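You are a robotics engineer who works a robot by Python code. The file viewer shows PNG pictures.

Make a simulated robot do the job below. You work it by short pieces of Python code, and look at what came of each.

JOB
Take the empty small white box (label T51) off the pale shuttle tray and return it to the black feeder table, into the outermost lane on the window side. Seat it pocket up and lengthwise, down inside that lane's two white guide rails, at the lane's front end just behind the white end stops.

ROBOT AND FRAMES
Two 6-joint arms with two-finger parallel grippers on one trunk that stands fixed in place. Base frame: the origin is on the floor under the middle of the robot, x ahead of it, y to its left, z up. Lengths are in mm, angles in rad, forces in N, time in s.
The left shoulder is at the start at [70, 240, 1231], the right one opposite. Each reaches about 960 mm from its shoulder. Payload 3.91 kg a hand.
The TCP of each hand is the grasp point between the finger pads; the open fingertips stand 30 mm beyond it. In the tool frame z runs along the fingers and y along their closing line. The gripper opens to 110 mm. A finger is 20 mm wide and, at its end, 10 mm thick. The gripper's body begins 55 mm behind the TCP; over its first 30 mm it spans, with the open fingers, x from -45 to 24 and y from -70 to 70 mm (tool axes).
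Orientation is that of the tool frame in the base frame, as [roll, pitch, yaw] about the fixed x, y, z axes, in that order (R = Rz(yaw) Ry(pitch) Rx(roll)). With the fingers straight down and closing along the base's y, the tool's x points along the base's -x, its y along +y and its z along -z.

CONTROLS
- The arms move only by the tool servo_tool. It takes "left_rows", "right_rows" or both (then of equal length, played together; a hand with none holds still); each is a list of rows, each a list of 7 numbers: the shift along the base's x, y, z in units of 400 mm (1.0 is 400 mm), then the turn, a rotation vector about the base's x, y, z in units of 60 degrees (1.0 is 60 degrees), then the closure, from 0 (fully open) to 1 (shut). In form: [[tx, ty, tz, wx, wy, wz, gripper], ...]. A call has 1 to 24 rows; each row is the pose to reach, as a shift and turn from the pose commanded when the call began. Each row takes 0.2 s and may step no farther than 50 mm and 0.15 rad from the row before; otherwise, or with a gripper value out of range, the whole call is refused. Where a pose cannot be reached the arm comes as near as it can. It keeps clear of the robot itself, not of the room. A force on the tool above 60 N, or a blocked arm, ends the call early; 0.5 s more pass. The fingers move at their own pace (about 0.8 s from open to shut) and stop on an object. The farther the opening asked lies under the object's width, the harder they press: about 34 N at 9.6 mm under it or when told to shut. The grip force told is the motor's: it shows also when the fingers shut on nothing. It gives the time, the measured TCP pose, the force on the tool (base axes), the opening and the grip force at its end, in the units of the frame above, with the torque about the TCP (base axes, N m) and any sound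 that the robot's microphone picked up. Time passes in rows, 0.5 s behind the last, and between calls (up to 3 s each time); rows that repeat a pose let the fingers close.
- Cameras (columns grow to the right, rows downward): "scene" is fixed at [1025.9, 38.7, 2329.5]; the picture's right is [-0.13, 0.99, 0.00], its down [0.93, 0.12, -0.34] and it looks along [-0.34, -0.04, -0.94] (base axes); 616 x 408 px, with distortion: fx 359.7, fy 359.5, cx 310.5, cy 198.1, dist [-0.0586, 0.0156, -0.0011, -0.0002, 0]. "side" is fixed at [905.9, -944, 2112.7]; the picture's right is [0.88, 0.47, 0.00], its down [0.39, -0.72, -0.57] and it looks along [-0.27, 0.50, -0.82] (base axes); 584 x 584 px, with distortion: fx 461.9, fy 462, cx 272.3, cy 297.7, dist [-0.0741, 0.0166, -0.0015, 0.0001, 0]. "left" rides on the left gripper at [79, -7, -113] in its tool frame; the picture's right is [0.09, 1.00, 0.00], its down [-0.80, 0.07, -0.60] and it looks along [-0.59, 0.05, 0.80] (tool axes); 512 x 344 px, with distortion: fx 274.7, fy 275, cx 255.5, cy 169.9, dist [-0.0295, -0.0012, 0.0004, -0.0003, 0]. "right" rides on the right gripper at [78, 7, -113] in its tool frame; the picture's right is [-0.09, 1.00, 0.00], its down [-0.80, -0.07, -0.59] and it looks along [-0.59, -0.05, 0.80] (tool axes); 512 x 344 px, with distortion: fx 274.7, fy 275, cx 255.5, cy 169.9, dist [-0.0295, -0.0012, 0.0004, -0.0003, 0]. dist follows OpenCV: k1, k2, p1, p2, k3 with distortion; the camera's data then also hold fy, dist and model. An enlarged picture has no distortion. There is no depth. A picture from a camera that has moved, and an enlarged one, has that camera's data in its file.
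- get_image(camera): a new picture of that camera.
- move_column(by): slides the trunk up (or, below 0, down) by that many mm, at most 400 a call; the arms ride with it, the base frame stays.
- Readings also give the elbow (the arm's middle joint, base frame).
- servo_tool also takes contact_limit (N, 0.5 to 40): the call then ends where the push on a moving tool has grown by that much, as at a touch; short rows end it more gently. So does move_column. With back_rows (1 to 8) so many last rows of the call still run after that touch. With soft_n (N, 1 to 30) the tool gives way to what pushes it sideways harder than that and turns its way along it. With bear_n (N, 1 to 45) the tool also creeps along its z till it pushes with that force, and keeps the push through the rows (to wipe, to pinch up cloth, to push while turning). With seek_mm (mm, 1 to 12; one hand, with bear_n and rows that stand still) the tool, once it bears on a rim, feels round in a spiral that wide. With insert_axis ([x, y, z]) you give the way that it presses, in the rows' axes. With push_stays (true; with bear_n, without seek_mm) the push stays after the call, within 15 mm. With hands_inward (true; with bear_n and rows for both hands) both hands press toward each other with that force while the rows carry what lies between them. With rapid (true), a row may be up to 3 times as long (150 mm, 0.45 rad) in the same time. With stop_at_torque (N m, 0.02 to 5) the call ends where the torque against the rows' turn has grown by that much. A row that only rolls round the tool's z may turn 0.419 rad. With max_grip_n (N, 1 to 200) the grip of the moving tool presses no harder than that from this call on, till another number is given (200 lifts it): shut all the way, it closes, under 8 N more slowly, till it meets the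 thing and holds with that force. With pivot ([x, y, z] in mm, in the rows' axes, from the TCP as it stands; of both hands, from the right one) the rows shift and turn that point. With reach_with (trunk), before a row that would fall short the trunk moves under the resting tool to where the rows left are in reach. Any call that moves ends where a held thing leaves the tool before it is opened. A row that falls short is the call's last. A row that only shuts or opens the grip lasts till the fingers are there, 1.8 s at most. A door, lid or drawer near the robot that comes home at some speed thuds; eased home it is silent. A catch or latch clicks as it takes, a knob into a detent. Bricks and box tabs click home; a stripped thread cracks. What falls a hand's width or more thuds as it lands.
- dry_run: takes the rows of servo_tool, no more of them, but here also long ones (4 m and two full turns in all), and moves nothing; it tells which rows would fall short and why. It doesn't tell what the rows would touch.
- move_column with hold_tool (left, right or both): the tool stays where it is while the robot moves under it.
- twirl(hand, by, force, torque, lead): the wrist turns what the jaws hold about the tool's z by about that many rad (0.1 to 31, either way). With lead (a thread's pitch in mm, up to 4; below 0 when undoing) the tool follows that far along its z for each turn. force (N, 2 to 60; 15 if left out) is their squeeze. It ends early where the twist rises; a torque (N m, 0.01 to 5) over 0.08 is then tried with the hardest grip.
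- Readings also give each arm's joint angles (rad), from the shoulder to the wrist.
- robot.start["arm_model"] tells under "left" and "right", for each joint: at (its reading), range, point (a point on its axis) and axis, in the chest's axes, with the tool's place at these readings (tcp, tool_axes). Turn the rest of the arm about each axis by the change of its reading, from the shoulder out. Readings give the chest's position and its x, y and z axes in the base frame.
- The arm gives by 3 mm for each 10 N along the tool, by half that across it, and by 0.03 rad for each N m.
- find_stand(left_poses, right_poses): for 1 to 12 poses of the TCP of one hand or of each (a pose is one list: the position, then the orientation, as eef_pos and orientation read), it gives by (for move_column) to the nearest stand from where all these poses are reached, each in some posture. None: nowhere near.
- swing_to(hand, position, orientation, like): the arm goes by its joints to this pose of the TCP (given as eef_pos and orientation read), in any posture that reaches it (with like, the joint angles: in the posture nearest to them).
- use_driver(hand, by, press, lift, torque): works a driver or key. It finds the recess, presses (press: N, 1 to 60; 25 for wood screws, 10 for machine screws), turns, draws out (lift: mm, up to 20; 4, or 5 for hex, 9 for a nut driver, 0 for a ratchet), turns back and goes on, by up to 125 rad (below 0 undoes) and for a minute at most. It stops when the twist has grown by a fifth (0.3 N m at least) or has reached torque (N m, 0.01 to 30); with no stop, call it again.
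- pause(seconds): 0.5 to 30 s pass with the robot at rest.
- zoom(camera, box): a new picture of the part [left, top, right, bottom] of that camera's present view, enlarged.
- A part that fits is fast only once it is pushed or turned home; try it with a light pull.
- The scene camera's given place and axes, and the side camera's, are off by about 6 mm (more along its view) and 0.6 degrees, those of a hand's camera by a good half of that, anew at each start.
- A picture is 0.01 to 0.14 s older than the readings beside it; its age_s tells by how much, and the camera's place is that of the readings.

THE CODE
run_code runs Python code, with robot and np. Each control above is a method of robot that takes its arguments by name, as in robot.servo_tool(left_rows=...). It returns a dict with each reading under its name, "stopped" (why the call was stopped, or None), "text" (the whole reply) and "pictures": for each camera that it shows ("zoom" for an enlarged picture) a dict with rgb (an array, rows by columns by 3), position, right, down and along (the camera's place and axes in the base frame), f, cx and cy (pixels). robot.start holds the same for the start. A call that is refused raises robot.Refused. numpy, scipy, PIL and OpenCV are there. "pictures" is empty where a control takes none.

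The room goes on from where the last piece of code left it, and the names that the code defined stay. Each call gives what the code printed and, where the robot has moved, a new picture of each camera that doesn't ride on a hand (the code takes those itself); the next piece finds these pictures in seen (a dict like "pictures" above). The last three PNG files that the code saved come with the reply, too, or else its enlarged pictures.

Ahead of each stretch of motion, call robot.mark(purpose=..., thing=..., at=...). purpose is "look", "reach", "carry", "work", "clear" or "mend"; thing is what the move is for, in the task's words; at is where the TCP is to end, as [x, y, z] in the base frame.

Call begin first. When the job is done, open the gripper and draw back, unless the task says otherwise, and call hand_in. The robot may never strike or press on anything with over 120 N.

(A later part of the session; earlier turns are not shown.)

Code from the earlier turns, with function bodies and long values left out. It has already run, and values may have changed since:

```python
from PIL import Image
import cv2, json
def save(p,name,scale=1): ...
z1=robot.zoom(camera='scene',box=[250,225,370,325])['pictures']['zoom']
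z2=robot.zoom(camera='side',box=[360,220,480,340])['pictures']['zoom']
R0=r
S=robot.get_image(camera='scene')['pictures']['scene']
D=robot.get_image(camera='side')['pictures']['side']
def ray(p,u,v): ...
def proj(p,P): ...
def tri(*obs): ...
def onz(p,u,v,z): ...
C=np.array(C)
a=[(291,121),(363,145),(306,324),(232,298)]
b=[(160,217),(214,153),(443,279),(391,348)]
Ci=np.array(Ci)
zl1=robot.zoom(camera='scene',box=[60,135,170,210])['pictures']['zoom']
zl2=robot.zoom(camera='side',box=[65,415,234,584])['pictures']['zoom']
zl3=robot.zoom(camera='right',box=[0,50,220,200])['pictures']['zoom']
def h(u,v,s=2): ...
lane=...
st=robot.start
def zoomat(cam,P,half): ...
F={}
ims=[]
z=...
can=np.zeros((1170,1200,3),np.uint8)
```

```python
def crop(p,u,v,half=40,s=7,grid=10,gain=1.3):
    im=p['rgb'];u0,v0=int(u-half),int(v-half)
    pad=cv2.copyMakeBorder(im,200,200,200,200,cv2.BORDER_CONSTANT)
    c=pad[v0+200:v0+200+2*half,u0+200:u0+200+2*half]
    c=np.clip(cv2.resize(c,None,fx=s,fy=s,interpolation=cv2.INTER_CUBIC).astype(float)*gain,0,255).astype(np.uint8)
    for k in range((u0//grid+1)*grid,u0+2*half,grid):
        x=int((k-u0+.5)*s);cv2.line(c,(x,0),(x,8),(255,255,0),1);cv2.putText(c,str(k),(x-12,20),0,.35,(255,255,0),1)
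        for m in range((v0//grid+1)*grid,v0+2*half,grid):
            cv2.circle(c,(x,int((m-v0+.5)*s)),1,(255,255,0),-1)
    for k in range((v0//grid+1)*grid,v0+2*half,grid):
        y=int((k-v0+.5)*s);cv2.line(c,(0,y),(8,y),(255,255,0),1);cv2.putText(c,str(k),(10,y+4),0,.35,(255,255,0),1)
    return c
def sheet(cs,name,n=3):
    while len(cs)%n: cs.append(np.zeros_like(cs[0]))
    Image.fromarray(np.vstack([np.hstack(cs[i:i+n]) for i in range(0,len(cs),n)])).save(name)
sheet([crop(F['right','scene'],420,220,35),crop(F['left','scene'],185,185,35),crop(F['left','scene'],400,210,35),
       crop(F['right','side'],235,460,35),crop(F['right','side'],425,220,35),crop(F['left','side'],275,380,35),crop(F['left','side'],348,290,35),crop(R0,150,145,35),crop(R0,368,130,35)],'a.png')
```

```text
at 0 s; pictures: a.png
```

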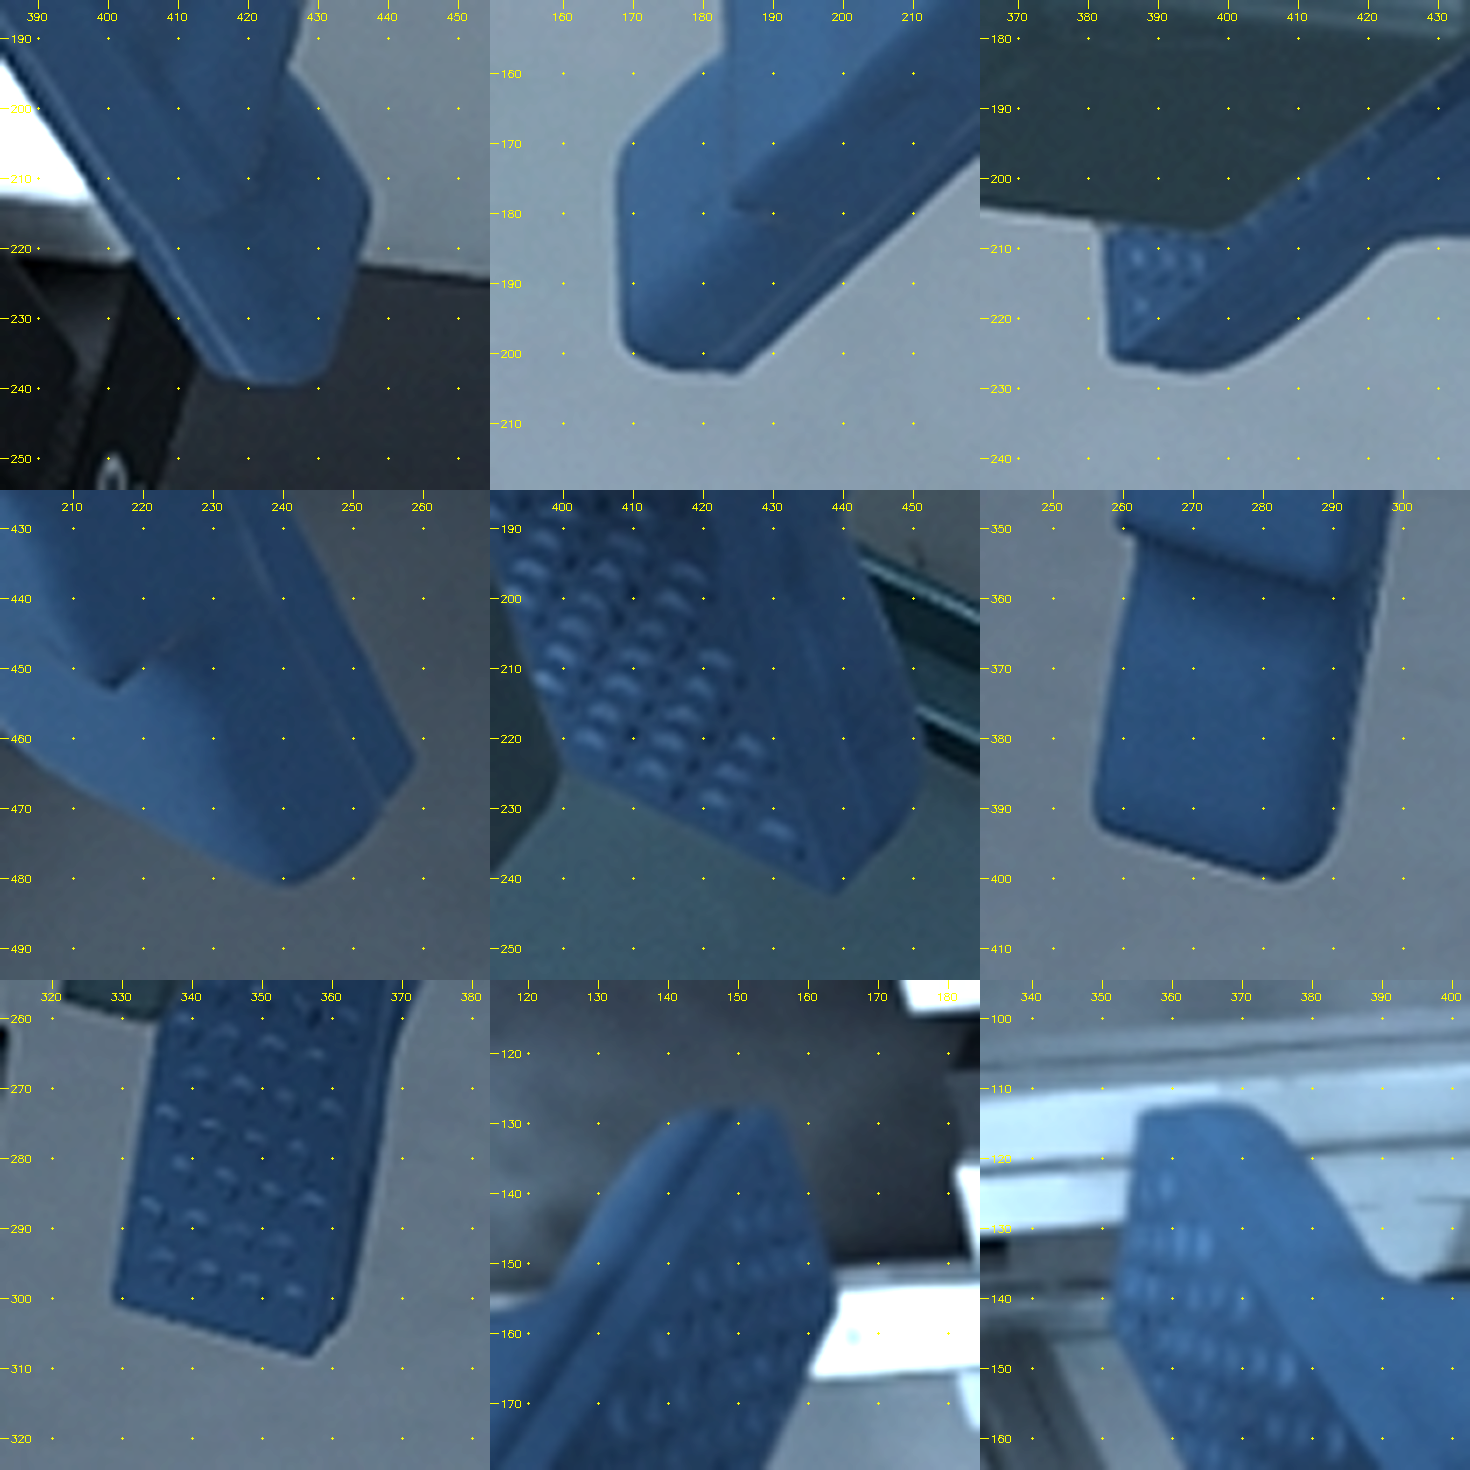

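```python
from scipy.spatial.transform import Rotation as Rot
from scipy.optimize import least_squares
def Rm(o): return Rot.from_euler('xyz',o).as_matrix()
def tag(cam,*ps):
    for p in ps: p['cam']=cam
tag('scene',S,z1,zl1,F['right','scene'],F['left','scene']);tag('side',D,z2,zl2,F['right','side'],F['left','side']);tag('right',R0,zl3)
CAMS=['scene','side','right']
def corr(p,x):
    i=CAMS.index(p['cam']);t=x[6*i:6*i+3];w=x[6*i+3:6*i+6]
    A=np.stack([p['right'],p['down'],p['along']],1)
    U,_,Vt=np.linalg.svd(A);A=U@Vt
    B=A@Rot.from_rotvec(w).as_matrix()
    q=dict(p);q['position']=p['position']+A@t;q['right'],q['down'],q['along']=B.T
    return q
def fp(hand,dx,dy,s=st):
    return np.array(s[hand+'_eef_pos'])+Rm(s[hand+'_orientation'])@np.array([-dx,dy,30])
known=[(F['right','scene'],415,238.5,fp('right',10,55)),(F['left','scene'],185.5,203,fp('left',10,-55)),(F['left','scene'],383,226,fp('left',10,55)),
(F['right','side'],259.5,463,fp('right',10,-55)),(F['right','side'],438.5,242.5,fp('right',10,55)),(F['right','side'],400,223.5,fp('right',-10,55)),
(F['left','side'],357,308.7,fp('left',10,55)),(F['left','side'],328.3,301,fp('left',-10,55)),
(R0,155.5,127.5,fp('right',-10,-55)),(R0,164.5,155,fp('right',10,-55)),(R0,355.3,113,fp('right',-10,55)),(R0,351,143,fp('right',10,55))]
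pts=dict(lane)
for n,(i,j) in enumerate(zip([(275,96),(392,133),(323,351),(203,308)],[(118,225),(207,124),(481,273),(400,385)])): pts['bo%d'%n]=[(z1,*i),(z2,*j)]
for n,(i,j) in enumerate(zip([(291,121),(363,145),(306,324),(232,298)],[(160,217),(214,153),(443,279),(391,348)])): pts['bi%d'%n]=[(z1,*i),(z2,*j)]
for n,(i,j) in enumerate([((562,631),(712,717)),((524,815),(903,804)),((827,859),(981,568))]): pts['t%d'%n]=[(S,*h(*i,2.5)),(D,*h(*j))]
levels=[[k for k in pts if k.startswith('s_')],[k for k in pts if k.startswith('bi')],['t0','t1','t2']]
def solve_pts(x):
    out={};res=[]
    for k,o in pts.items():
        oo=[(corr(p,x),u,v) for p,u,v in o]
        X,_=tri(*oo);out[k]=X
        for p,u,v in oo:
            a,d=ray(p,u,v);res+=list(np.cross(X-a,d)/(1.5 if k[0]=='t' or k.startswith('bo') else .5))
    return out,res
def resid(x):
    out,res=solve_pts(x)
    for p,u,v,X in known:
        a,d=ray(corr(p,x),u,v);res+=list(np.cross(X-a,d)/(.8 if p['cam']!='right' else .5))
    for L in levels:
        z=np.array([out[k][2] for k in L]);res+=list((z-z.mean())/(1.5 if L[0][0]=='t' else .7))
    sg=np.array([4,4,8,.007,.007,.007]*2+[2.5,2.5,4,.004,.004,.004])
    return np.r_[res,x/sg]
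sol=least_squares(resid,np.zeros(18),x_scale=[1,1,1,.001,.001,.001]*3);X0=sol.x
print(sol.cost,(X0.reshape(3,6)*[1,1,1,57.3,57.3,57.3]).round(2).tolist())
P,_=solve_pts(X0)
for k in P: print(k,P[k],tri(*[(corr(p,X0),u,v) for p,u,v in pts[k]])[1])
for p,u,v,X in known: print(proj(corr(p,X0),X)[0]-[u,v])
for pre in ['bo','bi']: print([round(float(np.linalg.norm(P[pre+str(i)]-P[pre+str((i+1)%4)])),1) for i in range(4)])
```

```text
21.91126238517399 [[6.53, 3.07, -4.16, -0.6, -0.3, 0.23], [-3.97, -1.46, 7.22, 0.05, -0.28, -0.32], [0.06, -1.43, 4.11, 0.1, -0.11, -0.3]]
s_in1 [ 454.2 -788.6  915. ] [0.1, 0.1, 0.1]
s_in2 [ 454.  -908.2  914.6] [0.0, 0.0, 0.1]
s_in3 [  453.9 -1028.    914.5] [0.2, 0.2, 0.2]
s_out1 [ 598.  -788.8  914.8] [0.2, 0.3, 0.3]
s_out2 [ 597.7 -908.7  914.4] [0.1, 0.1]
s_out3 [  597.4 -1028.6   914.1] [0.1, 0.1, 0.1]
dot1 [ 513.8 -948.3  900.5] [0.0, 0.0, 0.0]
dot2 [ 537.6 -948.5  900.6] [0.1, 0.1, 0.1]
c_in [ 469.5 -746.5  913.1] [0.6, 0.3, 0.4]
c_out [ 583.6 -746.7  913.3] [0.7, 0.4, 0.6]
bo0 [ 781.2  -26.4 1042. ] [0.0, 0.0]
bo1 [ 801.2   80.8 1041.4] [0.7, 0.7]
bo2 [ 990.6   43.8 1042.5] [0.4, 0.4]
bo3 [ 970.3  -62.1 1042.9] [0.6, 0.6]
bi0 [ 802.    -9.2 1043.6] [0.2, 0.2]
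bi1 [ 814.5   56.7 1044.1] [0.2, 0.2]
bi2 [ 971.1   26.7 1044.1] [0.2, 0.2]
bi3 [ 958.3  -38.7 1043.3] [0.1, 0.1]
t0 [ 820.8 -319.5  983.1] [0.8, 0.8]
t1 [1090.2 -319.7  984.4] [0.5, 0.5]
t2 [1090.2  116.4  982.1] [1.2, 1.2]
[-0.2 -0.7]
[1.6 1. ]
[-0.9  0.5]
[ 2.4 -1.4]
[0.5 1. ]
[-2.6 -0.3]
[-0.1  0.2]
[-1.  -0.2]
[-0.  -0.6]
[0.8 1.7]
[-0.4 -1.6]
[-0.4  0.3]
[109.1, 193.1, 107.8, 192.5]
[67.0, 159.5, 66.6, 159.1]
at 0 s; pictures: none, as the robot has not moved
```

```python
AM=st['arm_model']['right']
def fk(q,s=st):
    T=np.eye(4);ps=[]
    for i in range(7):
        a=np.array(AM['axis'][i]);p=np.array(AM['point'][i])
        ps.append(T[:3,:3]@p+T[:3,3])
        if np.linalg.norm(a)>0:
            R=Rot.from_rotvec(a/np.linalg.norm(a)*(q[i]-AM['at'][i])).as_matrix()
            M=np.eye(4);M[:3,:3]=R;M[:3,3]=p-R@p;T=T@M
    Cx=np.array(s['chest axes']).T;c=np.array(s['chest position'])
    return Cx@(T[:3,:3]@AM['tcp']+T[:3,3])+c, Cx@T[:3,:3]@np.array(AM['tool_axes']).T, np.array(ps)@Cx.T+c
def ik(p,R,q0,s=st):
    idx=[0,1,3,4,5,6]
    def f(x):
        q=np.zeros(7);q[idx]=x;a,B,_=fk(q,s)
        return np.r_[a-p,300*Rot.from_matrix(B@R.T).as_rotvec()]
    r=least_squares(f,np.array(q0)[idx]);q=np.zeros(7);q[idx]=r.x
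    return q,np.linalg.norm(r.fun)
Rdown=np.diag([-1.,1,-1])
def Rt(yaw,tilt): return Rot.from_euler('z',yaw,degrees=True).as_matrix()@Rot.from_euler('y',-tilt,degrees=True).as_matrix()@Rdown
bc=np.mean([P['bi%d'%i] for i in range(4)],0)
d=P['bi2']+P['bi3']-P['bi0']-P['bi1'];byaw=np.degrees(np.arctan2(d[1],d[0]));print(bc,byaw)
ex=np.array([np.cos(np.radians(byaw)),np.sin(np.radians(byaw)),0]);ey=np.cross([0,0,1],ex)
q0=np.array(st['right_joint angles'])
for tilt in (20,25,30,35):
  for along in (0,-15):
    g=bc-43.5*ey+along*ex
    for nm,p,R in [('grasp',g,Rt(byaw,tilt)),('hover',g+[0,0,70],Rt(byaw,tilt)),('place',np.array([526-43.5,-846-along,960]),Rt(-90,tilt))]:
        q,e=ik(p,R,q0);print(tilt,along,nm,q.round(2).tolist(),round(e,1),fk(q)[2][3],fk(q)[2][5])
zb1=robot.zoom(camera='scene',box=[272,245,342,315])['pictures']['zoom'];tag('scene',zb1)
zb2=robot.zoom(camera='side',box=[376,232,466,322])['pictures']['zoom'];tag('side',zb2)
save(zb1,'a.png',2);save(zb2,'b.png',2)
```

```text
[ 886.5    8.9 1043.8] -10.76883844904185
20 0 grasp [1.51, -0.29, 0.0, 0.1, -0.18, -1.3, 0.49] 4.3 [ 463.7 -124.7 1226.8] [ 809.7  -23.2 1221.9]
20 0 hover [1.6, -0.29, 0.0, 0.1, -0.15, -1.38, 0.48] 6.2 [ 462.6 -125.  1263.7] [ 807.6  -23.8 1291.3]
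20 0 place [0.48, 1.1, 0.0, 1.05, 0.63, -1.61, 1.06] 0.0 [ 173.2 -606.  1077.2] [ 482.5 -781.  1138.5]
20 -15 grasp [1.36, -0.3, 0.0, 0.4, -0.22, -1.46, 0.46] 0.0 [ 457.3 -119.2 1170.8] [ 799.8  -18.9 1222.3]
20 -15 hover [1.48, -0.3, 0.0, 0.35, -0.19, -1.53, 0.46] 0.0 [ 462.  -120.  1216.5] [ 799.8  -18.9 1292.3]
20 -15 place [0.44, 1.11, 0.0, 1.12, 0.66, -1.63, 1.11] 0.0 [ 164.4 -608.  1076.3] [ 482.5 -766.  1138.5]
25 0 grasp [1.35, -0.3, 0.0, 0.4, -0.26, -1.37, 0.47] 0.0 [ 456.6 -119.1 1166.9] [ 799.5  -18.8 1216. ]
25 0 hover [1.46, -0.3, 0.0, 0.37, -0.23, -1.45, 0.46] 0.0 [ 461.6 -119.7 1210.3] [ 799.5  -18.8 1286. ]
25 0 place [0.43, 1.11, 0.0, 1.11, 0.58, -1.58, 1.11] 0.0 [ 163.9 -607.1 1073.9] [ 482.5 -765.7 1132.2]
25 -15 grasp [1.26, -0.32, 0.0, 0.58, -0.29, -1.46, 0.44] 0.0 [ 447.4 -112.9 1133.4] [ 784.7  -16.  1216. ]
25 -15 hover [1.37, -0.31, 0.0, 0.56, -0.26, -1.55, 0.44] 0.0 [ 456.  -113.5 1174.4] [ 784.7  -16.  1286. ]
25 -15 place [0.39, 1.12, 0.0, 1.17, 0.61, -1.6, 1.16] 0.0 [ 156.2 -608.8 1073.5] [ 482.5 -750.7 1132.2]
30 0 grasp [1.25, -0.32, 0.0, 0.58, -0.33, -1.37, 0.45] 0.0 [ 446.6 -113.1 1130.3] [ 785.   -16.1 1208.3]
30 0 hover [1.36, -0.31, 0.0, 0.56, -0.3, -1.46, 0.44] 0.0 [ 455.3 -113.5 1169.7] [ 785.   -16.1 1278.3]
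30 0 place [-0.89, 2.03, 0.0, 1.17, 1.68, -0.79, 1.57] 0.0 [ 224.2 -607.6 1331.3] [ 482.4 -751.  1124.5]
30 -15 grasp [1.19, -0.33, 0.0, 0.71, -0.35, -1.44, 0.43] 0.0 [ 437.2 -106.7 1106.7] [ 770.3  -13.3 1208.3]
30 -15 hover [1.29, -0.33, 0.0, 0.7, -0.32, -1.53, 0.42] 0.0 [ 448.4 -107.1 1145.7] [ 770.3  -13.3 1278.3]
30 -15 place [-0.86, 2.02, 0.0, 1.22, 1.62, -0.82, 1.63] 0.0 [ 218.5 -608.9 1334.8] [ 482.4 -736.  1124.5]
35 0 grasp [1.18, -0.33, 0.0, 0.69, -0.39, -1.34, 0.44] 0.0 [ 436.4 -107.3 1104. ] [ 771.3  -13.5 1199.4]
35 0 hover [1.28, -0.33, 0.0, 0.69, -0.36, -1.43, 0.43] 0.0 [ 447.5 -107.4 1141.5] [ 771.3  -13.5 1269.4]
35 0 place [0.34, 1.11, 0.0, 1.21, 0.45, -1.53, 1.21] 0.0 [ 149.7 -607.2 1066.4] [ 482.5 -737.  1115.6]
35 -15 grasp [1.13, -0.35, 0.0, 0.8, -0.41, -1.39, 0.42] 0.0 [ 426.7 -100.7 1084.9] [ 756.5  -10.7 1199.4]
35 -15 hover [1.23, -0.35, 0.0, 0.8, -0.39, -1.49, 0.4] 0.0 [ 439.9 -100.8 1122.3] [ 756.5  -10.7 1269.4]
35 -15 place [0.31, 1.11, 0.0, 1.27, 0.46, -1.55, 1.25] 0.0 [ 143.9 -608.2 1066. ] [ 482.5 -722.  1115.6]
at 0 s; pictures: a.png, b.png
```

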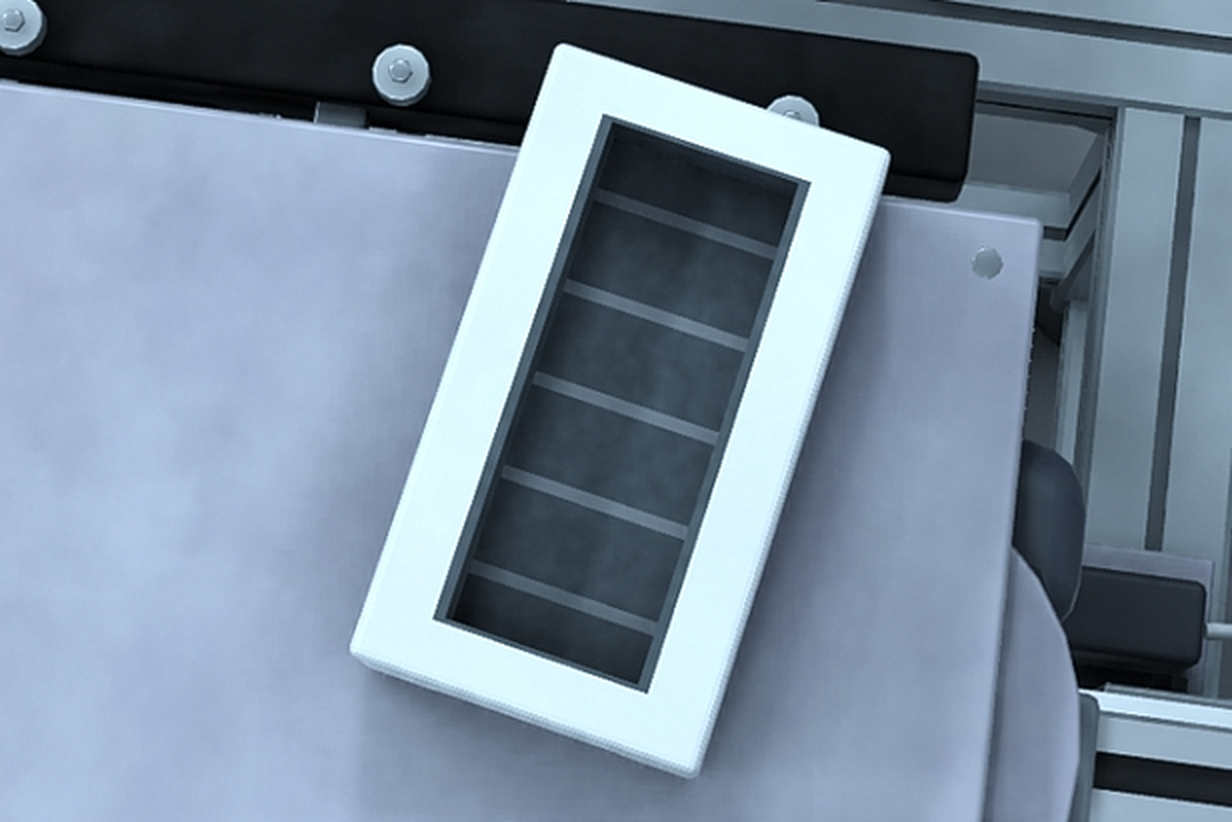

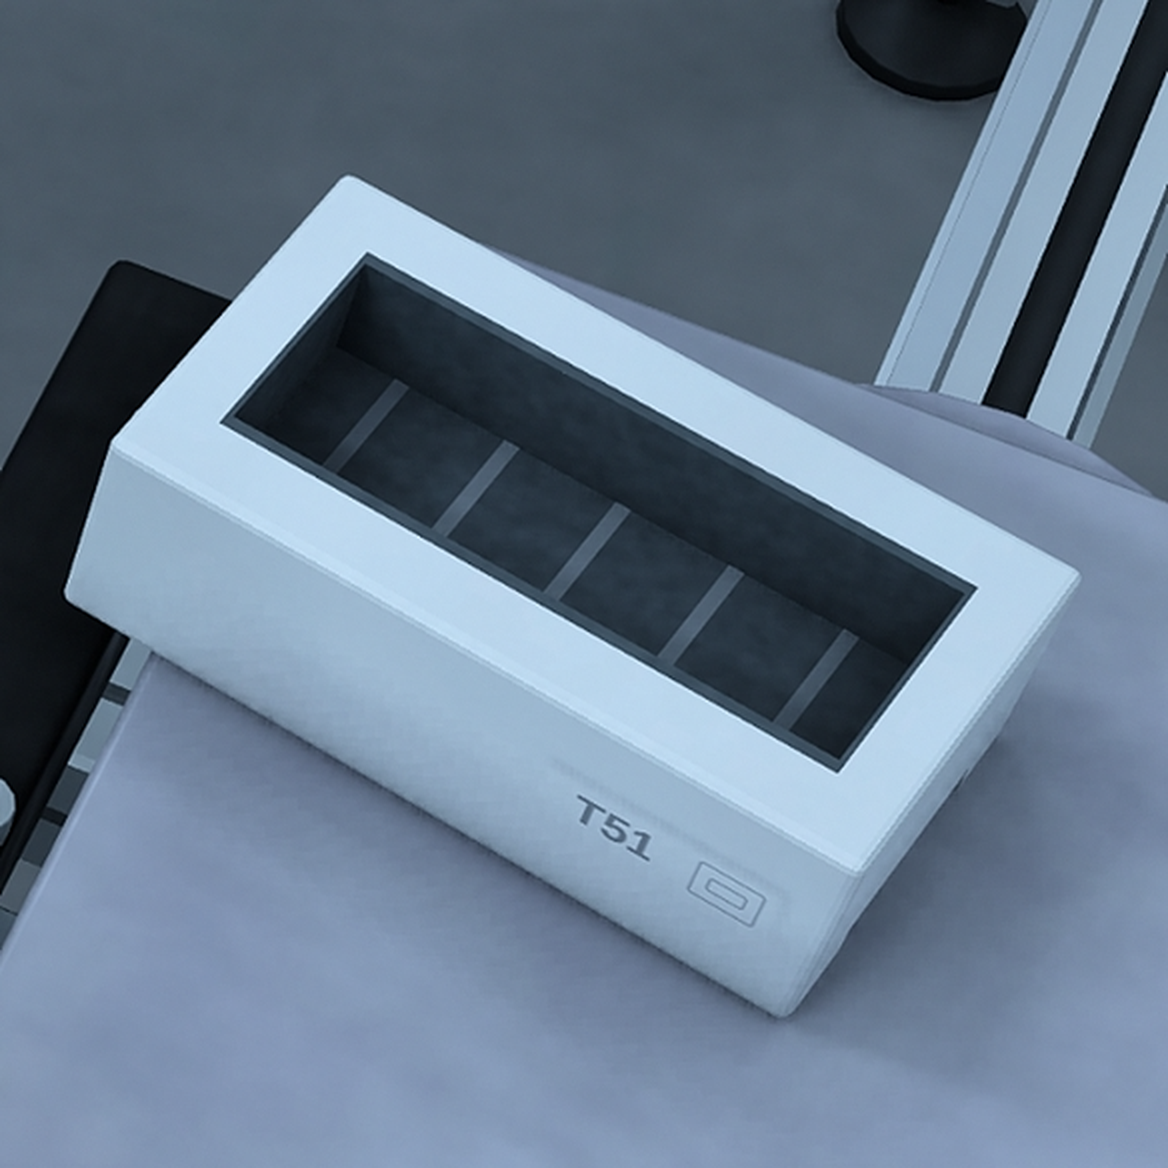

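```python
cz1,cz2=corr(zb1,X0),corr(zb2,X0)
def loc(X): return np.array([(X-bc)@ex,(X-bc)@ey,X[2]-bc[2]])
for i,j in [((717,439),(622,508)),((745,346),(510,444)),((686,534),(736,570)),((612,123),(363,267)),((799,184),(0,0)),((641,683),(961,594)),((446,616),(0,0))]:
    if j[0] and i!=(612,123): X,e=tri((cz1,*h(*i)),(cz2,*h(*j)));print(loc(X),e)
    else: print('top',loc(onz(cz1,*h(*i),bc[2])))
for u in [(557,41),(892,151),(697,772),(349,652),(453,346),(795,461)]: print('outer',loc(onz(cz1,*h(*u),bc[2]-1)))
def onplane(p,u,v,X,n):
    o,d=ray(p,u,v);return o+d*((X-o)@n)/(d@n)
for u in [(782,1019),(66,597),(858,872)]: print('side',loc(onplane(cz2,*h(*u),bc-54*ey,ey)))

from scipy.interpolate import CubicSpline, PchipInterpolator
cmd_p=np.array(st['right_eef_pos']);cmd_R=Rm(st['right_orientation'])
def rows_of(poses,p0=None,R0_=None):
    p0=cmd_p if p0 is None else p0;R0_=cmd_R if R0_ is None else R0_
    return [list((np.array(p)-p0)/400)+list(Rot.from_matrix(R@R0_.T).as_rotvec()/np.radians(60))+[float(g)] for p,R,g in poses]
def ease(n,a=.25):
    t=np.linspace(0,1,1001);v=np.minimum(1,np.minimum(t,1-t)/a);s=np.cumsum(v);s/=s[-1]
    return np.interp(np.arange(1,n+1)/n,t,s)
def steps(poses):
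    ps=[cmd_p]+[p for p,_,_ in poses];Rs=[cmd_R]+[R for _,R,_ in poses]
    return max(np.linalg.norm(a-b) for a,b in zip(ps,ps[1:])),max(Rot.from_matrix(a@b.T).magnitude() for a,b in zip(Rs,Rs[1:]))
def slerp(A,B,s): return Rot.from_rotvec(s*Rot.from_matrix(B@A.T).as_rotvec()).as_matrix()@A
p1=np.array([700,-270,1230.]);R1=Rt(-5,55)
poses=[(cmd_p+s*(p1-cmd_p),slerp(cmd_R,R1,s),0) for s in ease(13)]
print(steps(poses));print(robot.dry_run(right_rows=rows_of(poses))['text'])
q=q0
for p,R,_ in poses: q,e=ik(p,R,q);print(q.round(2).tolist(),fk(q)[2][3])
p2=bc-42*ey-35*ex+[0,0,70];R2=Rt(byaw,30)
poses2=[(p1+s*(p2-p1),slerp(R1,R2,s),0) for s in ease(10)]
for p,R,_ in poses2: q,e=ik(p,R,q);print(q.round(2).tolist(),fk(q)[2][3])
print(robot.dry_run(right_rows=rows_of(poses+poses2+[(bc-42*ey-10*ex,R2,0)]))['text'])
```

```text
[ -0.3  29.6 -30.8] [0.1, 0.1]
[-30.1  29.1 -29.8] [0.3, 0.3]
[ 29.9  29.4 -30.1] [0.2, 0.2]
top [-78.1 -30.1   0. ]
top [-78.2  30.7   0. ]
[77.2 30.8 -1.6] [0.1, 0.1]
top [ 77.4 -30.5   0. ]
outer [-97.3 -54.7  -1. ]
outer [-97.1  54.9  -1. ]
outer [96.2 54.4 -1. ]
outer [ 96.2 -54.6  -1. ]
outer [  1.6 -54.7  -1. ]
outer [ 1.7 54.8 -1. ]
side [ 95.6 -54.  -61.4]
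side [-96.3 -54.  -60.5]
side [ 95.1 -54.   -2.4]
(np.float64(46.17524973795949), 0.09872481356577487)
right hand would fall short: row 8, 9, 10, 11, 12, 13 (row 8: joint 2 at its end (1 is at the shoulder); short by 29.0 mm and 0.052 rad; another posture of the arm reaches the last pose; with reach_with the robot looks for a place from which the rows are in reach)
[0.41, 1.74, 0.0, 1.78, 1.81, -1.92, 0.22] [  61.2 -644.8 1301.9]
[0.32, 1.83, 0.0, 1.81, 1.88, -1.76, 0.23] [  55.4 -636.3 1339.4]
[0.21, 1.96, 0.0, 1.84, 1.96, -1.54, 0.26] [  57.2 -619.8 1388.2]
[0.09, 2.1, 0.0, 1.89, 2.03, -1.28, 0.31] [  69.9 -593.9 1440.9]
[-0.0, 2.24, 0.0, 1.92, 2.08, -1.04, 0.36] [  90.6 -561.7 1486.8]
[-0.09, 2.38, 0.0, 1.95, 2.12, -0.81, 0.42] [ 117.  -523.6 1525.7]
[-0.18, 2.52, 0.0, 1.97, 2.14, -0.6, 0.51] [ 147.4 -479.8 1556.6]
[-0.25, 2.66, 0.0, 1.97, 2.11, -0.4, 0.64] [ 179.8 -431.4 1578.6]
[-0.33, 2.79, 0.0, 1.96, 1.94, -0.23, 0.93] [ 212.2 -380.2 1591.1]
[-0.4, 2.92, 0.0, 1.94, 1.29, -0.14, 1.69] [ 242.7 -328.9 1594. ]
[-0.45, 3.02, 0.0, 1.91, 0.63, -0.16, 2.45] [ 264.5 -290.3 1590.3]
[-0.48, 3.07, 0.0, 1.89, 0.42, -0.19, 2.71] [ 276.7 -268.2 1585.9]
[-0.49, 3.09, 0.0, 1.88, 0.38, -0.21, 2.77] [ 280.5 -261.  1584.1]
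[-0.5, 3.11, 0.0, 1.87, 0.41, -0.19, 2.77] [ 284.9 -252.1 1581.9]
[-0.54, 3.17, 0.0, 1.82, 0.53, -0.14, 2.71] [ 297.  -227.1 1574.1]
[-0.59, 3.26, 0.0, 1.73, 1.15, -0.07, 2.18] [ 314.5 -193.2 1558.7]
[-0.66, 3.33, 0.0, 1.62, 2.47, -0.1, 0.94] [ 331.7 -164.2 1539.3]
[-0.72, 3.38, 0.0, 1.5, 2.84, -0.2, 0.64] [ 348.7 -141.5 1517.1]
[-0.8, 3.43, 0.0, 1.37, 2.95, -0.32, 0.59] [ 366.2 -124.2 1491.7]
[-0.89, 3.46, 0.0, 1.2, 2.99, -0.46, 0.59] [ 384.8 -111.4 1462. ]
[-0.99, 3.48, 0.0, 1.02, 3.0, -0.6, 0.61] [ 403.6 -102.8 1427.8]
[-1.06, 3.49, 0.0, 0.88, 2.99, -0.71, 0.63] [ 416.2  -98.8 1401.4]
[-1.09, 3.5, 0.0, 0.83, 2.99, -0.74, 0.63] [ 420.4  -97.7 1391.4]
right hand would fall short: row 8, 9, 10, 11, 12, 13, 14, 15, 16, 17, 18, 19, 20, 21, 22, 23, 24 (row 8: joint 2 at its end (1 is at the shoulder); short by 29.0 mm and 0.052 rad; another posture of the arm reaches the last pose; with reach_with the robot looks for a place from which the rows are in reach)
at 0 s; pictures: scene, side
```

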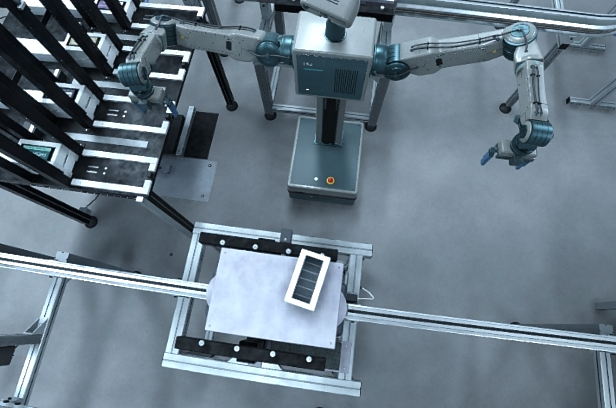

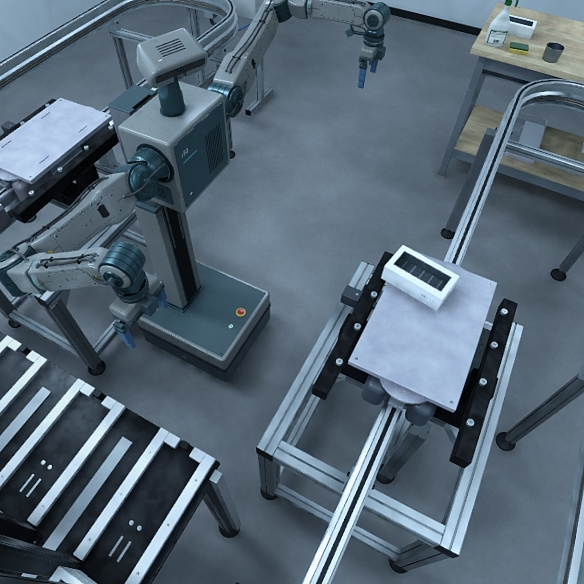

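```python
TILT=27
def eul(R): return Rot.from_matrix(R).as_euler('xyz').tolist()
g=bc-42.5*ey-9*ex+[0,0,5];Rg=Rt(byaw,TILT)
pl=np.array([483.5,-836,966.]);Rp=Rt(-90,TILT)
print(robot.find_stand(right_poses=[list(g)+eul(Rg),list(g+[0,0,70])+eul(Rg),list(pl)+eul(Rp),list(pl+[0,0,100])+eul(Rp)])['text'])
qd=[1.1,0.1,0,1.1,0.1,-1.4,0.3]
p1=np.array([810,-280,1220.]);R1=Rt(byaw,52)
q1,e=ik(p1,R1,qd);print(q1.round(2).tolist(),e)
for s in np.linspace(0,1,8):
    a,B,J=fk(q0+s*(q1-q0));print(a,B[:,2].round(2).tolist(),J[3])
p2=g+[0,0,70]-15*ex
q=q1
for s in ease(8):
    q,e=ik(p1+s*(p2-p1),slerp(R1,Rg,s),q);print(q.round(2).tolist(),fk(q)[2][3])
```

```text
by: None
[1.07, 0.02, 0.0, 1.46, -0.12, -1.63, 0.1] 3.557718118826989e-13
[ 388.2 -596.7 1247.6] [0.0, 0.0, -1.0] [  68.1 -648.1 1279.1]
[ 452.3 -611.3 1205.2] [0.19, 0.0, -0.98] [ 115.4 -646.7 1197.1]
[ 523.1 -605.8 1170.4] [0.34, -0.01, -0.94] [ 174.4 -622.9 1126.5]
[ 596.6 -579.2 1147. ] [0.47, -0.02, -0.88] [ 240.  -577.9 1072.4]
[ 668.  -531.4 1138.2] [0.57, -0.04, -0.82] [ 305.8 -514.2 1037.9]
[ 731.5 -463.5 1146.8] [0.65, -0.07, -0.76] [ 365.1 -435.4 1024.3]
[ 780.9 -378.4 1174.2] [0.72, -0.11, -0.69] [ 411.5 -345.8 1030.7]
[ 810. -280. 1220.] [0.77, -0.15, -0.62] [ 439.5 -250.4 1054. ]
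[1.08, 0.0, 0.0, 1.44, -0.14, -1.64, 0.11] [ 440.1 -241.6 1055.1]
[1.09, -0.06, 0.0, 1.39, -0.2, -1.65, 0.13] [ 441.5 -216.4 1059.6]
[1.11, -0.13, 0.0, 1.31, -0.25, -1.67, 0.16] [ 442.2 -186.3 1068.1]
[1.13, -0.2, 0.0, 1.2, -0.3, -1.67, 0.21] [ 442.6 -160.3 1080.1]
[1.17, -0.25, 0.0, 1.07, -0.32, -1.66, 0.26] [ 443.6 -138.5 1096.4]
[1.23, -0.3, 0.0, 0.91, -0.32, -1.64, 0.34] [ 445.8 -120.8 1118.8]
[1.29, -0.32, 0.0, 0.75, -0.31, -1.6, 0.4] [ 448.6 -110.  1142.4]
[1.31, -0.33, 0.0, 0.69, -0.3, -1.58, 0.42] [ 449.8 -106.9 1152.4]
at 0 s; pictures: scene, side
```

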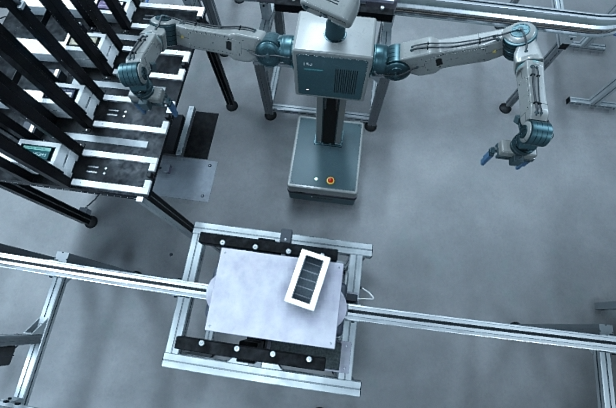

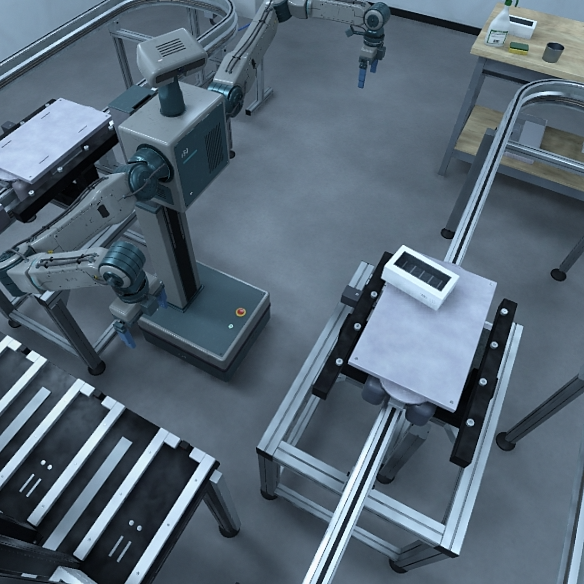

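```python
for T in (27,32,37,45):
    Rg_=Rt(byaw,T);Rp_=Rt(-90,T)
    for nm,p,R in [('g',g,Rg_),('gh',g+[0,0,70],Rg_),('pl',pl,Rp_),('plh',pl+[0,0,100],Rp_)]:
        print(T,nm,robot.find_stand(right_poses=[list(p)+eul(R)])['text'],'|',robot.dry_run(right_rows=rows_of([(p,R,0.5)]))['text'])
```

```text
27 g by: None | right hand would fall short: row 1 (row 1: joint 2 at its end (1 is at the shoulder); short by 533.0 mm and 0.349 rad; another posture of the arm reaches the last pose; with reach_with the robot looks for a place from which the rows are in reach)
27 gh by: None | right hand would fall short: row 1 (row 1: joint 2 at its end (1 is at the shoulder); short by 527.0 mm and 0.349 rad; another posture of the arm reaches the last pose; with reach_with the robot looks for a place from which the rows are in reach)
27 pl by: -100.0 | right hand would fall short: row 1 (row 1: joint 5 at its end (1 is at the shoulder); short by 376.0 mm and 1.606 rad; another posture of the arm reaches the last pose; with reach_with the robot looks for a place from which the rows are in reach)
27 plh by: 0.0 | right hand would fall short: row 1 (row 1: joint 5 at its end (1 is at the shoulder); short by 305.0 mm and 1.588 rad; another posture of the arm reaches the last pose; with reach_with the robot looks for a place from which the rows are in reach)
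32 g by: None | right hand would fall short: row 1 (row 1: joint 2 at its end (1 is at the shoulder); short by 529.0 mm and 0.401 rad; another posture of the arm reaches the last pose; with reach_with the robot looks for a place from which the rows are in reach)
32 gh by: None | right hand would fall short: row 1 (row 1: joint 2 at its end (1 is at the shoulder); short by 524.0 mm and 0.401 rad; another posture of the arm reaches the last pose; with reach_with the robot looks for a place from which the rows are in reach)
32 pl by: -100.0 | right hand would fall short: row 1 (row 1: joint 5 at its end (1 is at the shoulder); short by 376.0 mm and 1.641 rad; another posture of the arm reaches the last pose; with reach_with the robot looks for a place from which the rows are in reach)
32 plh by: 0.0 | right hand would fall short: row 1 (row 1: joint 5 at its end (1 is at the shoulder); short by 305.0 mm and 1.606 rad; another posture of the arm reaches the last pose; with reach_with the robot looks for a place from which the rows are in reach)
37 g by: 0.0 | right hand would fall short: row 1 (row 1: joint 2 at its end (1 is at the shoulder); short by 527.0 mm and 0.454 rad; another posture of the arm reaches the last pose; with reach_with the robot looks for a place from which the rows are in reach)
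37 gh by: 0.0 | right hand would fall short: row 1 (row 1: joint 2 at its end (1 is at the shoulder); short by 521.0 mm and 0.454 rad; another posture of the arm reaches the last pose; with reach_with the robot looks for a place from which the rows are in reach)
37 pl by: -100.0 | right hand would fall short: row 1 (row 1: joint 5 at its end (1 is at the shoulder); short by 377.0 mm and 1.658 rad; another posture of the arm reaches the last pose; with reach_with the robot looks for a place from which the rows are in reach)
37 plh by: 0.0 | right hand would fall short: row 1 (row 1: joint 5 at its end (1 is at the shoulder); short by 306.0 mm and 1.623 rad; another posture of the arm reaches the last pose; with reach_with the robot looks for a place from which the rows are in reach)
45 g by: 0.0 | right hand would fall short: row 1 (row 1: joint 2 at its end (1 is at the shoulder); short by 521.0 mm and 0.541 rad; another posture of the arm reaches the last pose; with reach_with the robot looks for a place from which the rows are in reach)
45 gh by: 0.0 | right hand would fall short: row 1 (row 1: joint 2 at its end (1 is at the shoulder); short by 516.0 mm and 0.559 rad; another posture of the arm reaches the last pose; with reach_with the robot looks for a place from which the rows are in reach)
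45 pl by: -100.0 | right hand would fall short: row 1 (row 1: joint 5 at its end (1 is at the shoulder); short by 377.0 mm and 1.693 rad; another posture of the arm reaches the last pose; with reach_with the robot looks for a place from which the rows are in reach)
45 plh by: 0.0 | right hand would fall short: row 1 (row 1: joint 5 at its end (1 is at the shoulder); short by 306.0 mm and 1.676 rad; another posture of the arm reaches the last pose; with reach_with the robot looks for a place from which the rows are in reach)
at 0 s; pictures: scene, side
```

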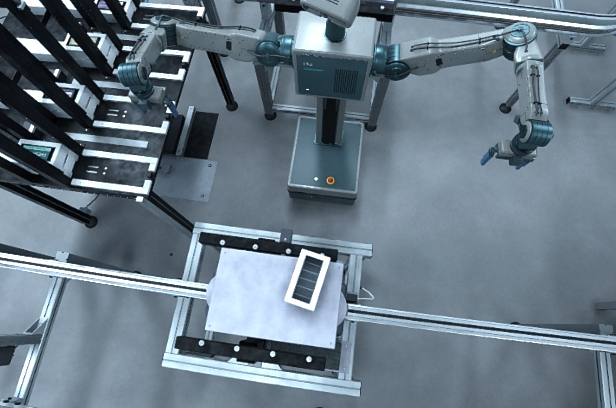

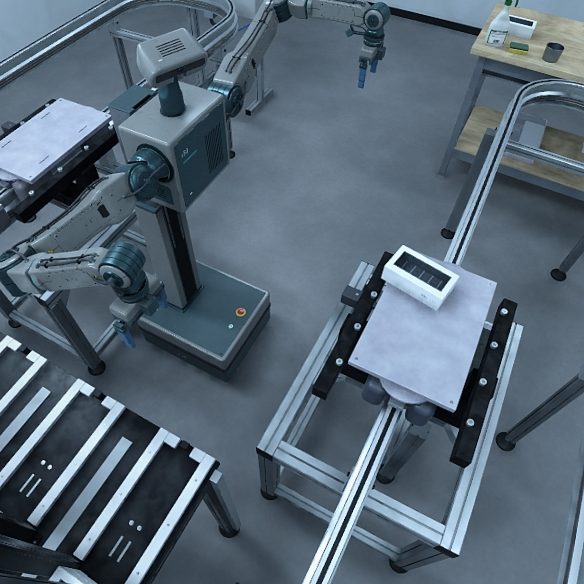

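```python
p1=np.array([800,-290,1155.]);R1=Rt(byaw,53)
q1,e=ik(p1,R1,qd);print(q1.round(2).tolist(),e,min(fk(q0+s*(q1-q0))[0][2] for s in np.linspace(0,1,20)),min(fk(q0+s*(q1-q0))[2][3][2] for s in np.linspace(0,1,20)))
robot.mark(purpose='reach',thing='small white box T51',at=p1.tolist())
r=robot.swing_to(hand='right',position=p1.tolist(),orientation=eul(R1),like=q1.tolist())
print(r['text'])
cmd_p,cmd_R=p1,R1
H1=robot.get_image(camera='right')['pictures']['right'];tag('right',H1)
Image.fromarray(H1['rgb'][::-1,::-1]).resize((1280,860),Image.LANCZOS).save('a.png')
```

```text
[0.93, 0.05, 0.0, 1.54, -0.1, -1.55, 0.12] 4.392387933186954e-13 1105.7928490956544 990.5198605932762
Traceback (most recent call last):
  File "code13", line 5, in <module>
    r=robot.swing_to(hand='right',position=p1.tolist(),orientation=eul(R1),like=q1.tolist())
Refused: it found no way there; nothing moved
at 0 s; pictures: scene, side
```

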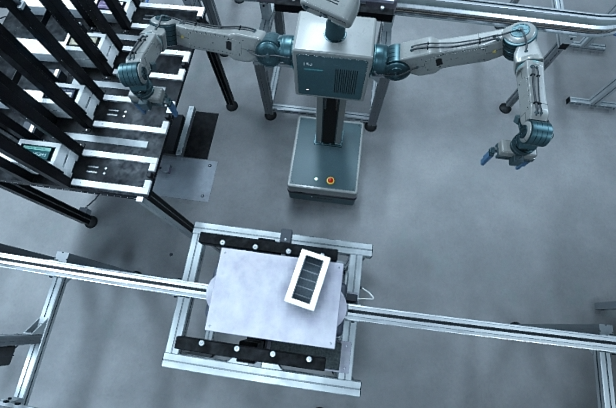

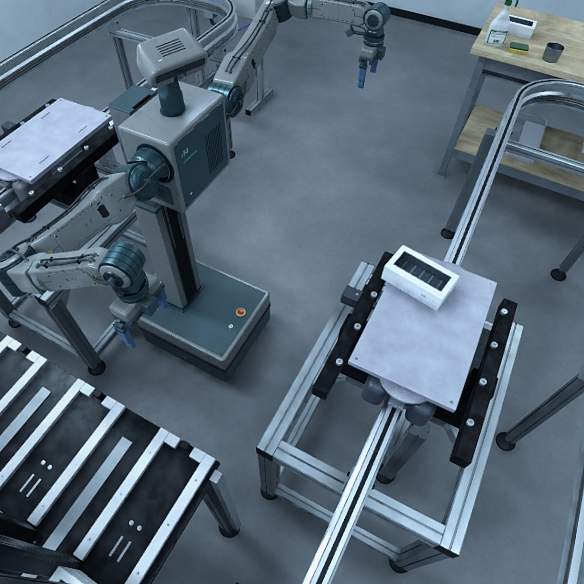

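```python
for p in [(800,-290,1120),(760,-400,1150),(740,-460,1150),(720,-520,1160),(780,-460,1150),(800,-400,1150),(840,-300,1140)]:
  for yw in (byaw,-20):
    p=np.array(p,float);q,e=ik(p,Rt(yw,53),qd)
    tr=[fk(q0+s*(q-q0)) for s in np.linspace(0,1,20)]
    a=np.array([t[0] for t in tr]);u=(a[-1]-a[0])/np.linalg.norm(a[-1]-a[0])
    print(p,round(yw),q.round(2).tolist(),'dip',round(p[2]-a[:,2].min()),'dev',round(np.linalg.norm(np.cross(a-a[0],u),axis=1).max()),'elb',tr[-1][2][3])
```

```text
[ 800. -290. 1120.] -11 [0.86, 0.05, 0.0, 1.54, -0.1, -1.49, 0.12] dip 36 dev 138 elb [ 394.1 -260.1  981.3]
[ 800. -290. 1120.] -20 [0.87, -0.01, 0.0, 1.52, -0.28, -1.5, 0.24] dip 41 dev 149 elb [ 397.2 -238.2  984.7]
[ 760. -400. 1150.] -11 [0.85, 0.33, 0.0, 1.63, 0.18, -1.57, 0.13] dip 24 dev 96 elb [ 375.  -372.3  991.6]
[ 760. -400. 1150.] -20 [0.86, 0.27, 0.0, 1.63, -0.01, -1.6, 0.22] dip 28 dev 105 elb [ 383.2 -348.2  990.2]
[ 740. -460. 1150.] -11 [0.82, 0.49, 0.0, 1.64, 0.34, -1.54, 0.15] dip 13 dev 75 elb [ 346.7 -433.7  999.1]
[ 740. -460. 1150.] -20 [0.83, 0.43, 0.0, 1.64, 0.15, -1.58, 0.24] dip 17 dev 83 elb [ 358.  -410.8  994.8]
[ 720. -520. 1160.] -11 [0.8, 0.65, 0.0, 1.62, 0.5, -1.49, 0.15] dip 6 dev 57 elb [ 316.6 -489.2 1018.7]
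[ 720. -520. 1160.] -20 [0.81, 0.59, 0.0, 1.63, 0.31, -1.55, 0.26] dip 10 dev 64 elb [ 329.9 -469.1 1012.1]
[ 780. -460. 1150.] -11 [0.89, 0.43, 0.0, 1.49, 0.28, -1.47, 0.1] dip 13 dev 86 elb [ 372.4 -411.4 1013.9]
[ 780. -460. 1150.] -20 [0.9, 0.38, 0.0, 1.5, 0.1, -1.5, 0.21] dip 18 dev 95 elb [ 381.2 -390.8 1011.2]
[ 800. -400. 1150.] -11 [0.92, 0.29, 0.0, 1.48, 0.14, -1.49, 0.1] dip 24 dev 107 elb [ 395.2 -356.6 1010.6]
[ 800. -400. 1150.] -20 [0.93, 0.23, 0.0, 1.47, -0.04, -1.51, 0.21] dip 29 dev 116 elb [ 401.8 -335.3 1010.3]
[ 840. -300. 1140.] -11 [0.97, 0.06, 0.0, 1.37, -0.09, -1.43, 0.12] dip 41 dev 148 elb [ 418.9 -265.9 1017.8]
[ 840. -300. 1140.] -20 [0.98, 0.01, 0.0, 1.35, -0.26, -1.44, 0.25] dip 47 dev 159 elb [ 422.1 -246.5 1021.6]
at 0 s; pictures: none, as the robot has not moved
```

```python
p1=np.array([780,-460,1150.]);R1=Rt(byaw,53)
q1,e=ik(p1,R1,qd)
robot.mark(purpose='reach',thing='small white box T51',at=p1.tolist())
r=robot.swing_to(hand='right',position=p1.tolist(),orientation=eul(R1),like=q1.tolist())
print(r['text'])
cmd_p,cmd_R=p1,R1
H1=robot.get_image(camera='right')['pictures']['right'];tag('right',H1)
Image.fromarray(H1['rgb'][::-1,::-1]).resize((1280,860),Image.LANCZOS).save('a.png')
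```

```text
Traceback (most recent call last):
  File "code15", line 5, in <module>
    r=robot.swing_to(hand='right',position=p1.tolist(),orientation=eul(R1),like=q1.tolist())
Refused: it found no way there; nothing moved
at 0 s; pictures: scene, side
```

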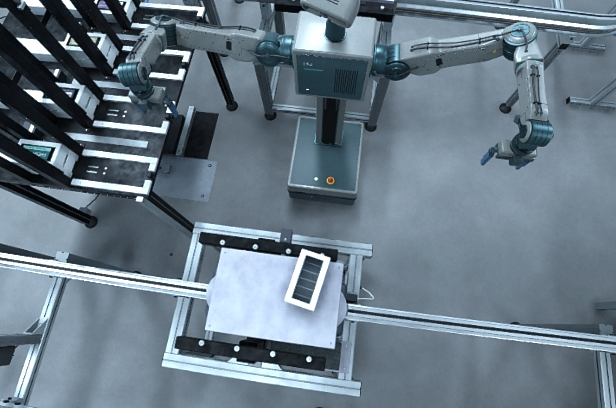

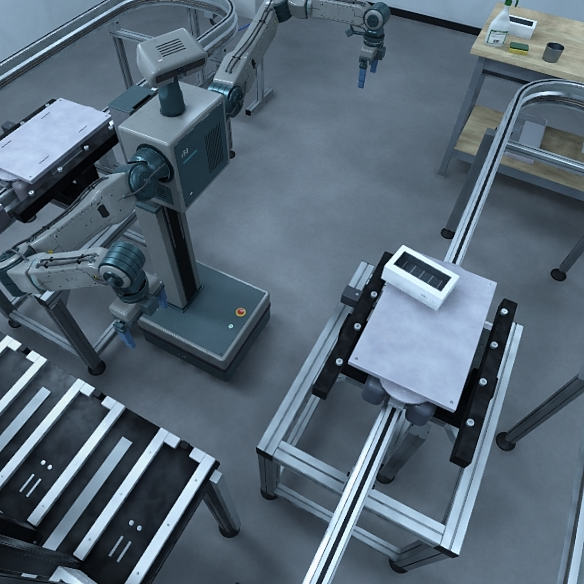

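```python
off=np.array(st['right_eef_pos'])-fk(q0)[0]
p2=g+[0,0,70]-15*ex
for n in (12,14):
    poses=[]
    for s in ease(n):
        a,B,_=fk(q0+s*(q1-q0));poses.append((a+off*(1-s),B,0.5*s))
    print(steps(poses))
    print(robot.dry_run(right_rows=rows_of(poses))['text'])
    poses2=[(p1+s*(p2-p1),slerp(R1,Rg,s),.5) for s in ease(8)]
    print(robot.dry_run(right_rows=rows_of(poses+poses2+[(g,Rg,.5)]))['text'])
print(robot.find_stand(right_poses=[list(p1)+eul(R1)])['text'])
```

```text
(np.float64(53.644182219886154), 0.1259988040533605)
right hand would fall short: row 10, 11, 12 (row 10: joint 2 at its end (1 is at the shoulder); short by 23.0 mm and 0.035 rad; another posture of the arm reaches the last pose; with reach_with the robot looks for a place from which the rows are in reach)
right hand would fall short: row 10, 11, 12, 13, 14, 15, 16, 17, 18, 19, 20, 21 (row 10: joint 2 at its end (1 is at the shoulder); short by 23.0 mm and 0.035 rad; another posture of the arm reaches the last pose; with reach_with the robot looks for a place from which the rows are in reach)
(np.float64(45.33098521169703), 0.10779954686037249)
right hand would fall short: row 12, 13, 14 (row 12: joint 2 at its end (1 is at the shoulder); short by 33.0 mm and 0.052 rad; another posture of the arm reaches the last pose; with reach_with the robot looks for a place from which the rows are in reach)
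right hand would fall short: row 12, 13, 14, 15, 16, 17, 18, 19, 20, 21, 22, 23 (row 12: joint 2 at its end (1 is at the shoulder); short by 33.0 mm and 0.052 rad; another posture of the arm reaches the last pose; with reach_with the robot looks for a place from which the rows are in reach)
by: 0.0
at 0 s; pictures: scene, side
```

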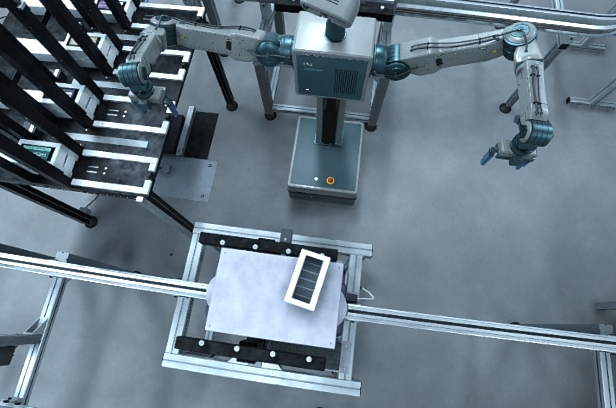

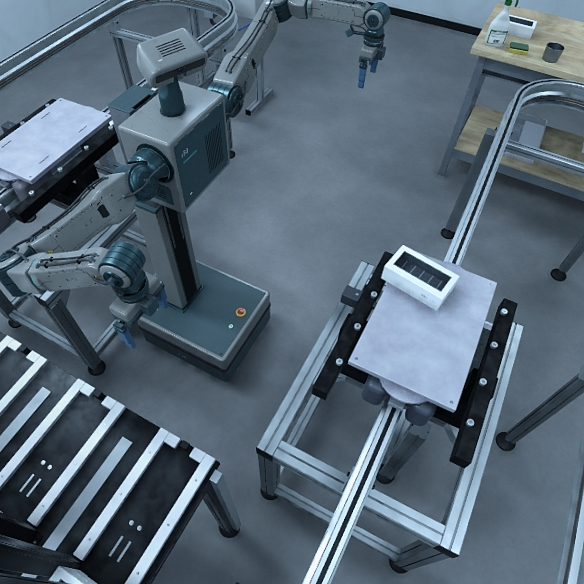

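```python
p1=np.array([650,-590,1230.]);R1=Rt(byaw,53)
q1,e=ik(p1,R1,qd);print(q1.round(2).tolist(),e,min(fk(q0+s*(q1-q0))[0][2] for s in np.linspace(0,1,20)),fk(q1)[2][3])
robot.mark(purpose='reach',thing='small white box T51',at=p1.tolist())
r=robot.swing_to(hand='right',position=p1.tolist(),orientation=eul(R1),like=q1.tolist())
print(r['text'])
cmd_p,cmd_R=p1,R1
H1=robot.get_image(camera='right')['pictures']['right'];tag('right',H1)
Image.fromarray(H1['rgb'][::-1,::-1]).resize((1280,860),Image.LANCZOS).save('a.png')
```

```text
[0.8, 0.95, 0.0, 1.66, 0.79, -1.52, 0.2] 1.4539251621203276e-13 1211.345789708579 [ 256.2 -572.7 1079.8]
time: 3.6
left_eef_pos: [439.4, 619.3, 1242.5]
left_orientation: [-3.141, -0.001, 3.141]
left_ft_force: [-0.3, 0.0, -0.2]
left_torque: [-0.02, 0.01, 0.01]
left_opening: 110.1
left_grip_force: 0.1
left_joint angles: [0.07, 2.007, 0.0, 1.604, 2.009, -1.627, 0.028]
left_elbow: [78.4, 611.3, 1402.9]
right_eef_pos: [649.7, -590.1, 1230.5]
right_orientation: [3.141, 0.925, 2.952]
right_ft_force: [0.5, 0.5, -0.1]
right_torque: [-0.02, -0.03, 0.01]
right_opening: 110.2
right_grip_force: 0.1
right_joint angles: [-0.278, 2.187, 0.0, 1.67, 1.553, -0.393, 0.742]
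right_elbow: [156.1, -573.1, 1455.5]
trunk travel left (down, up): [-726.0, 214.0]
chest position: [2.3, -0.1, 1231.7]
chest axes: [[1.0, 0.0, -0.002], [0.0, 1.0, -0.0001], [0.002, 0.0001, 1.0]]
at 4 s; pictures: scene, side, a.png
```

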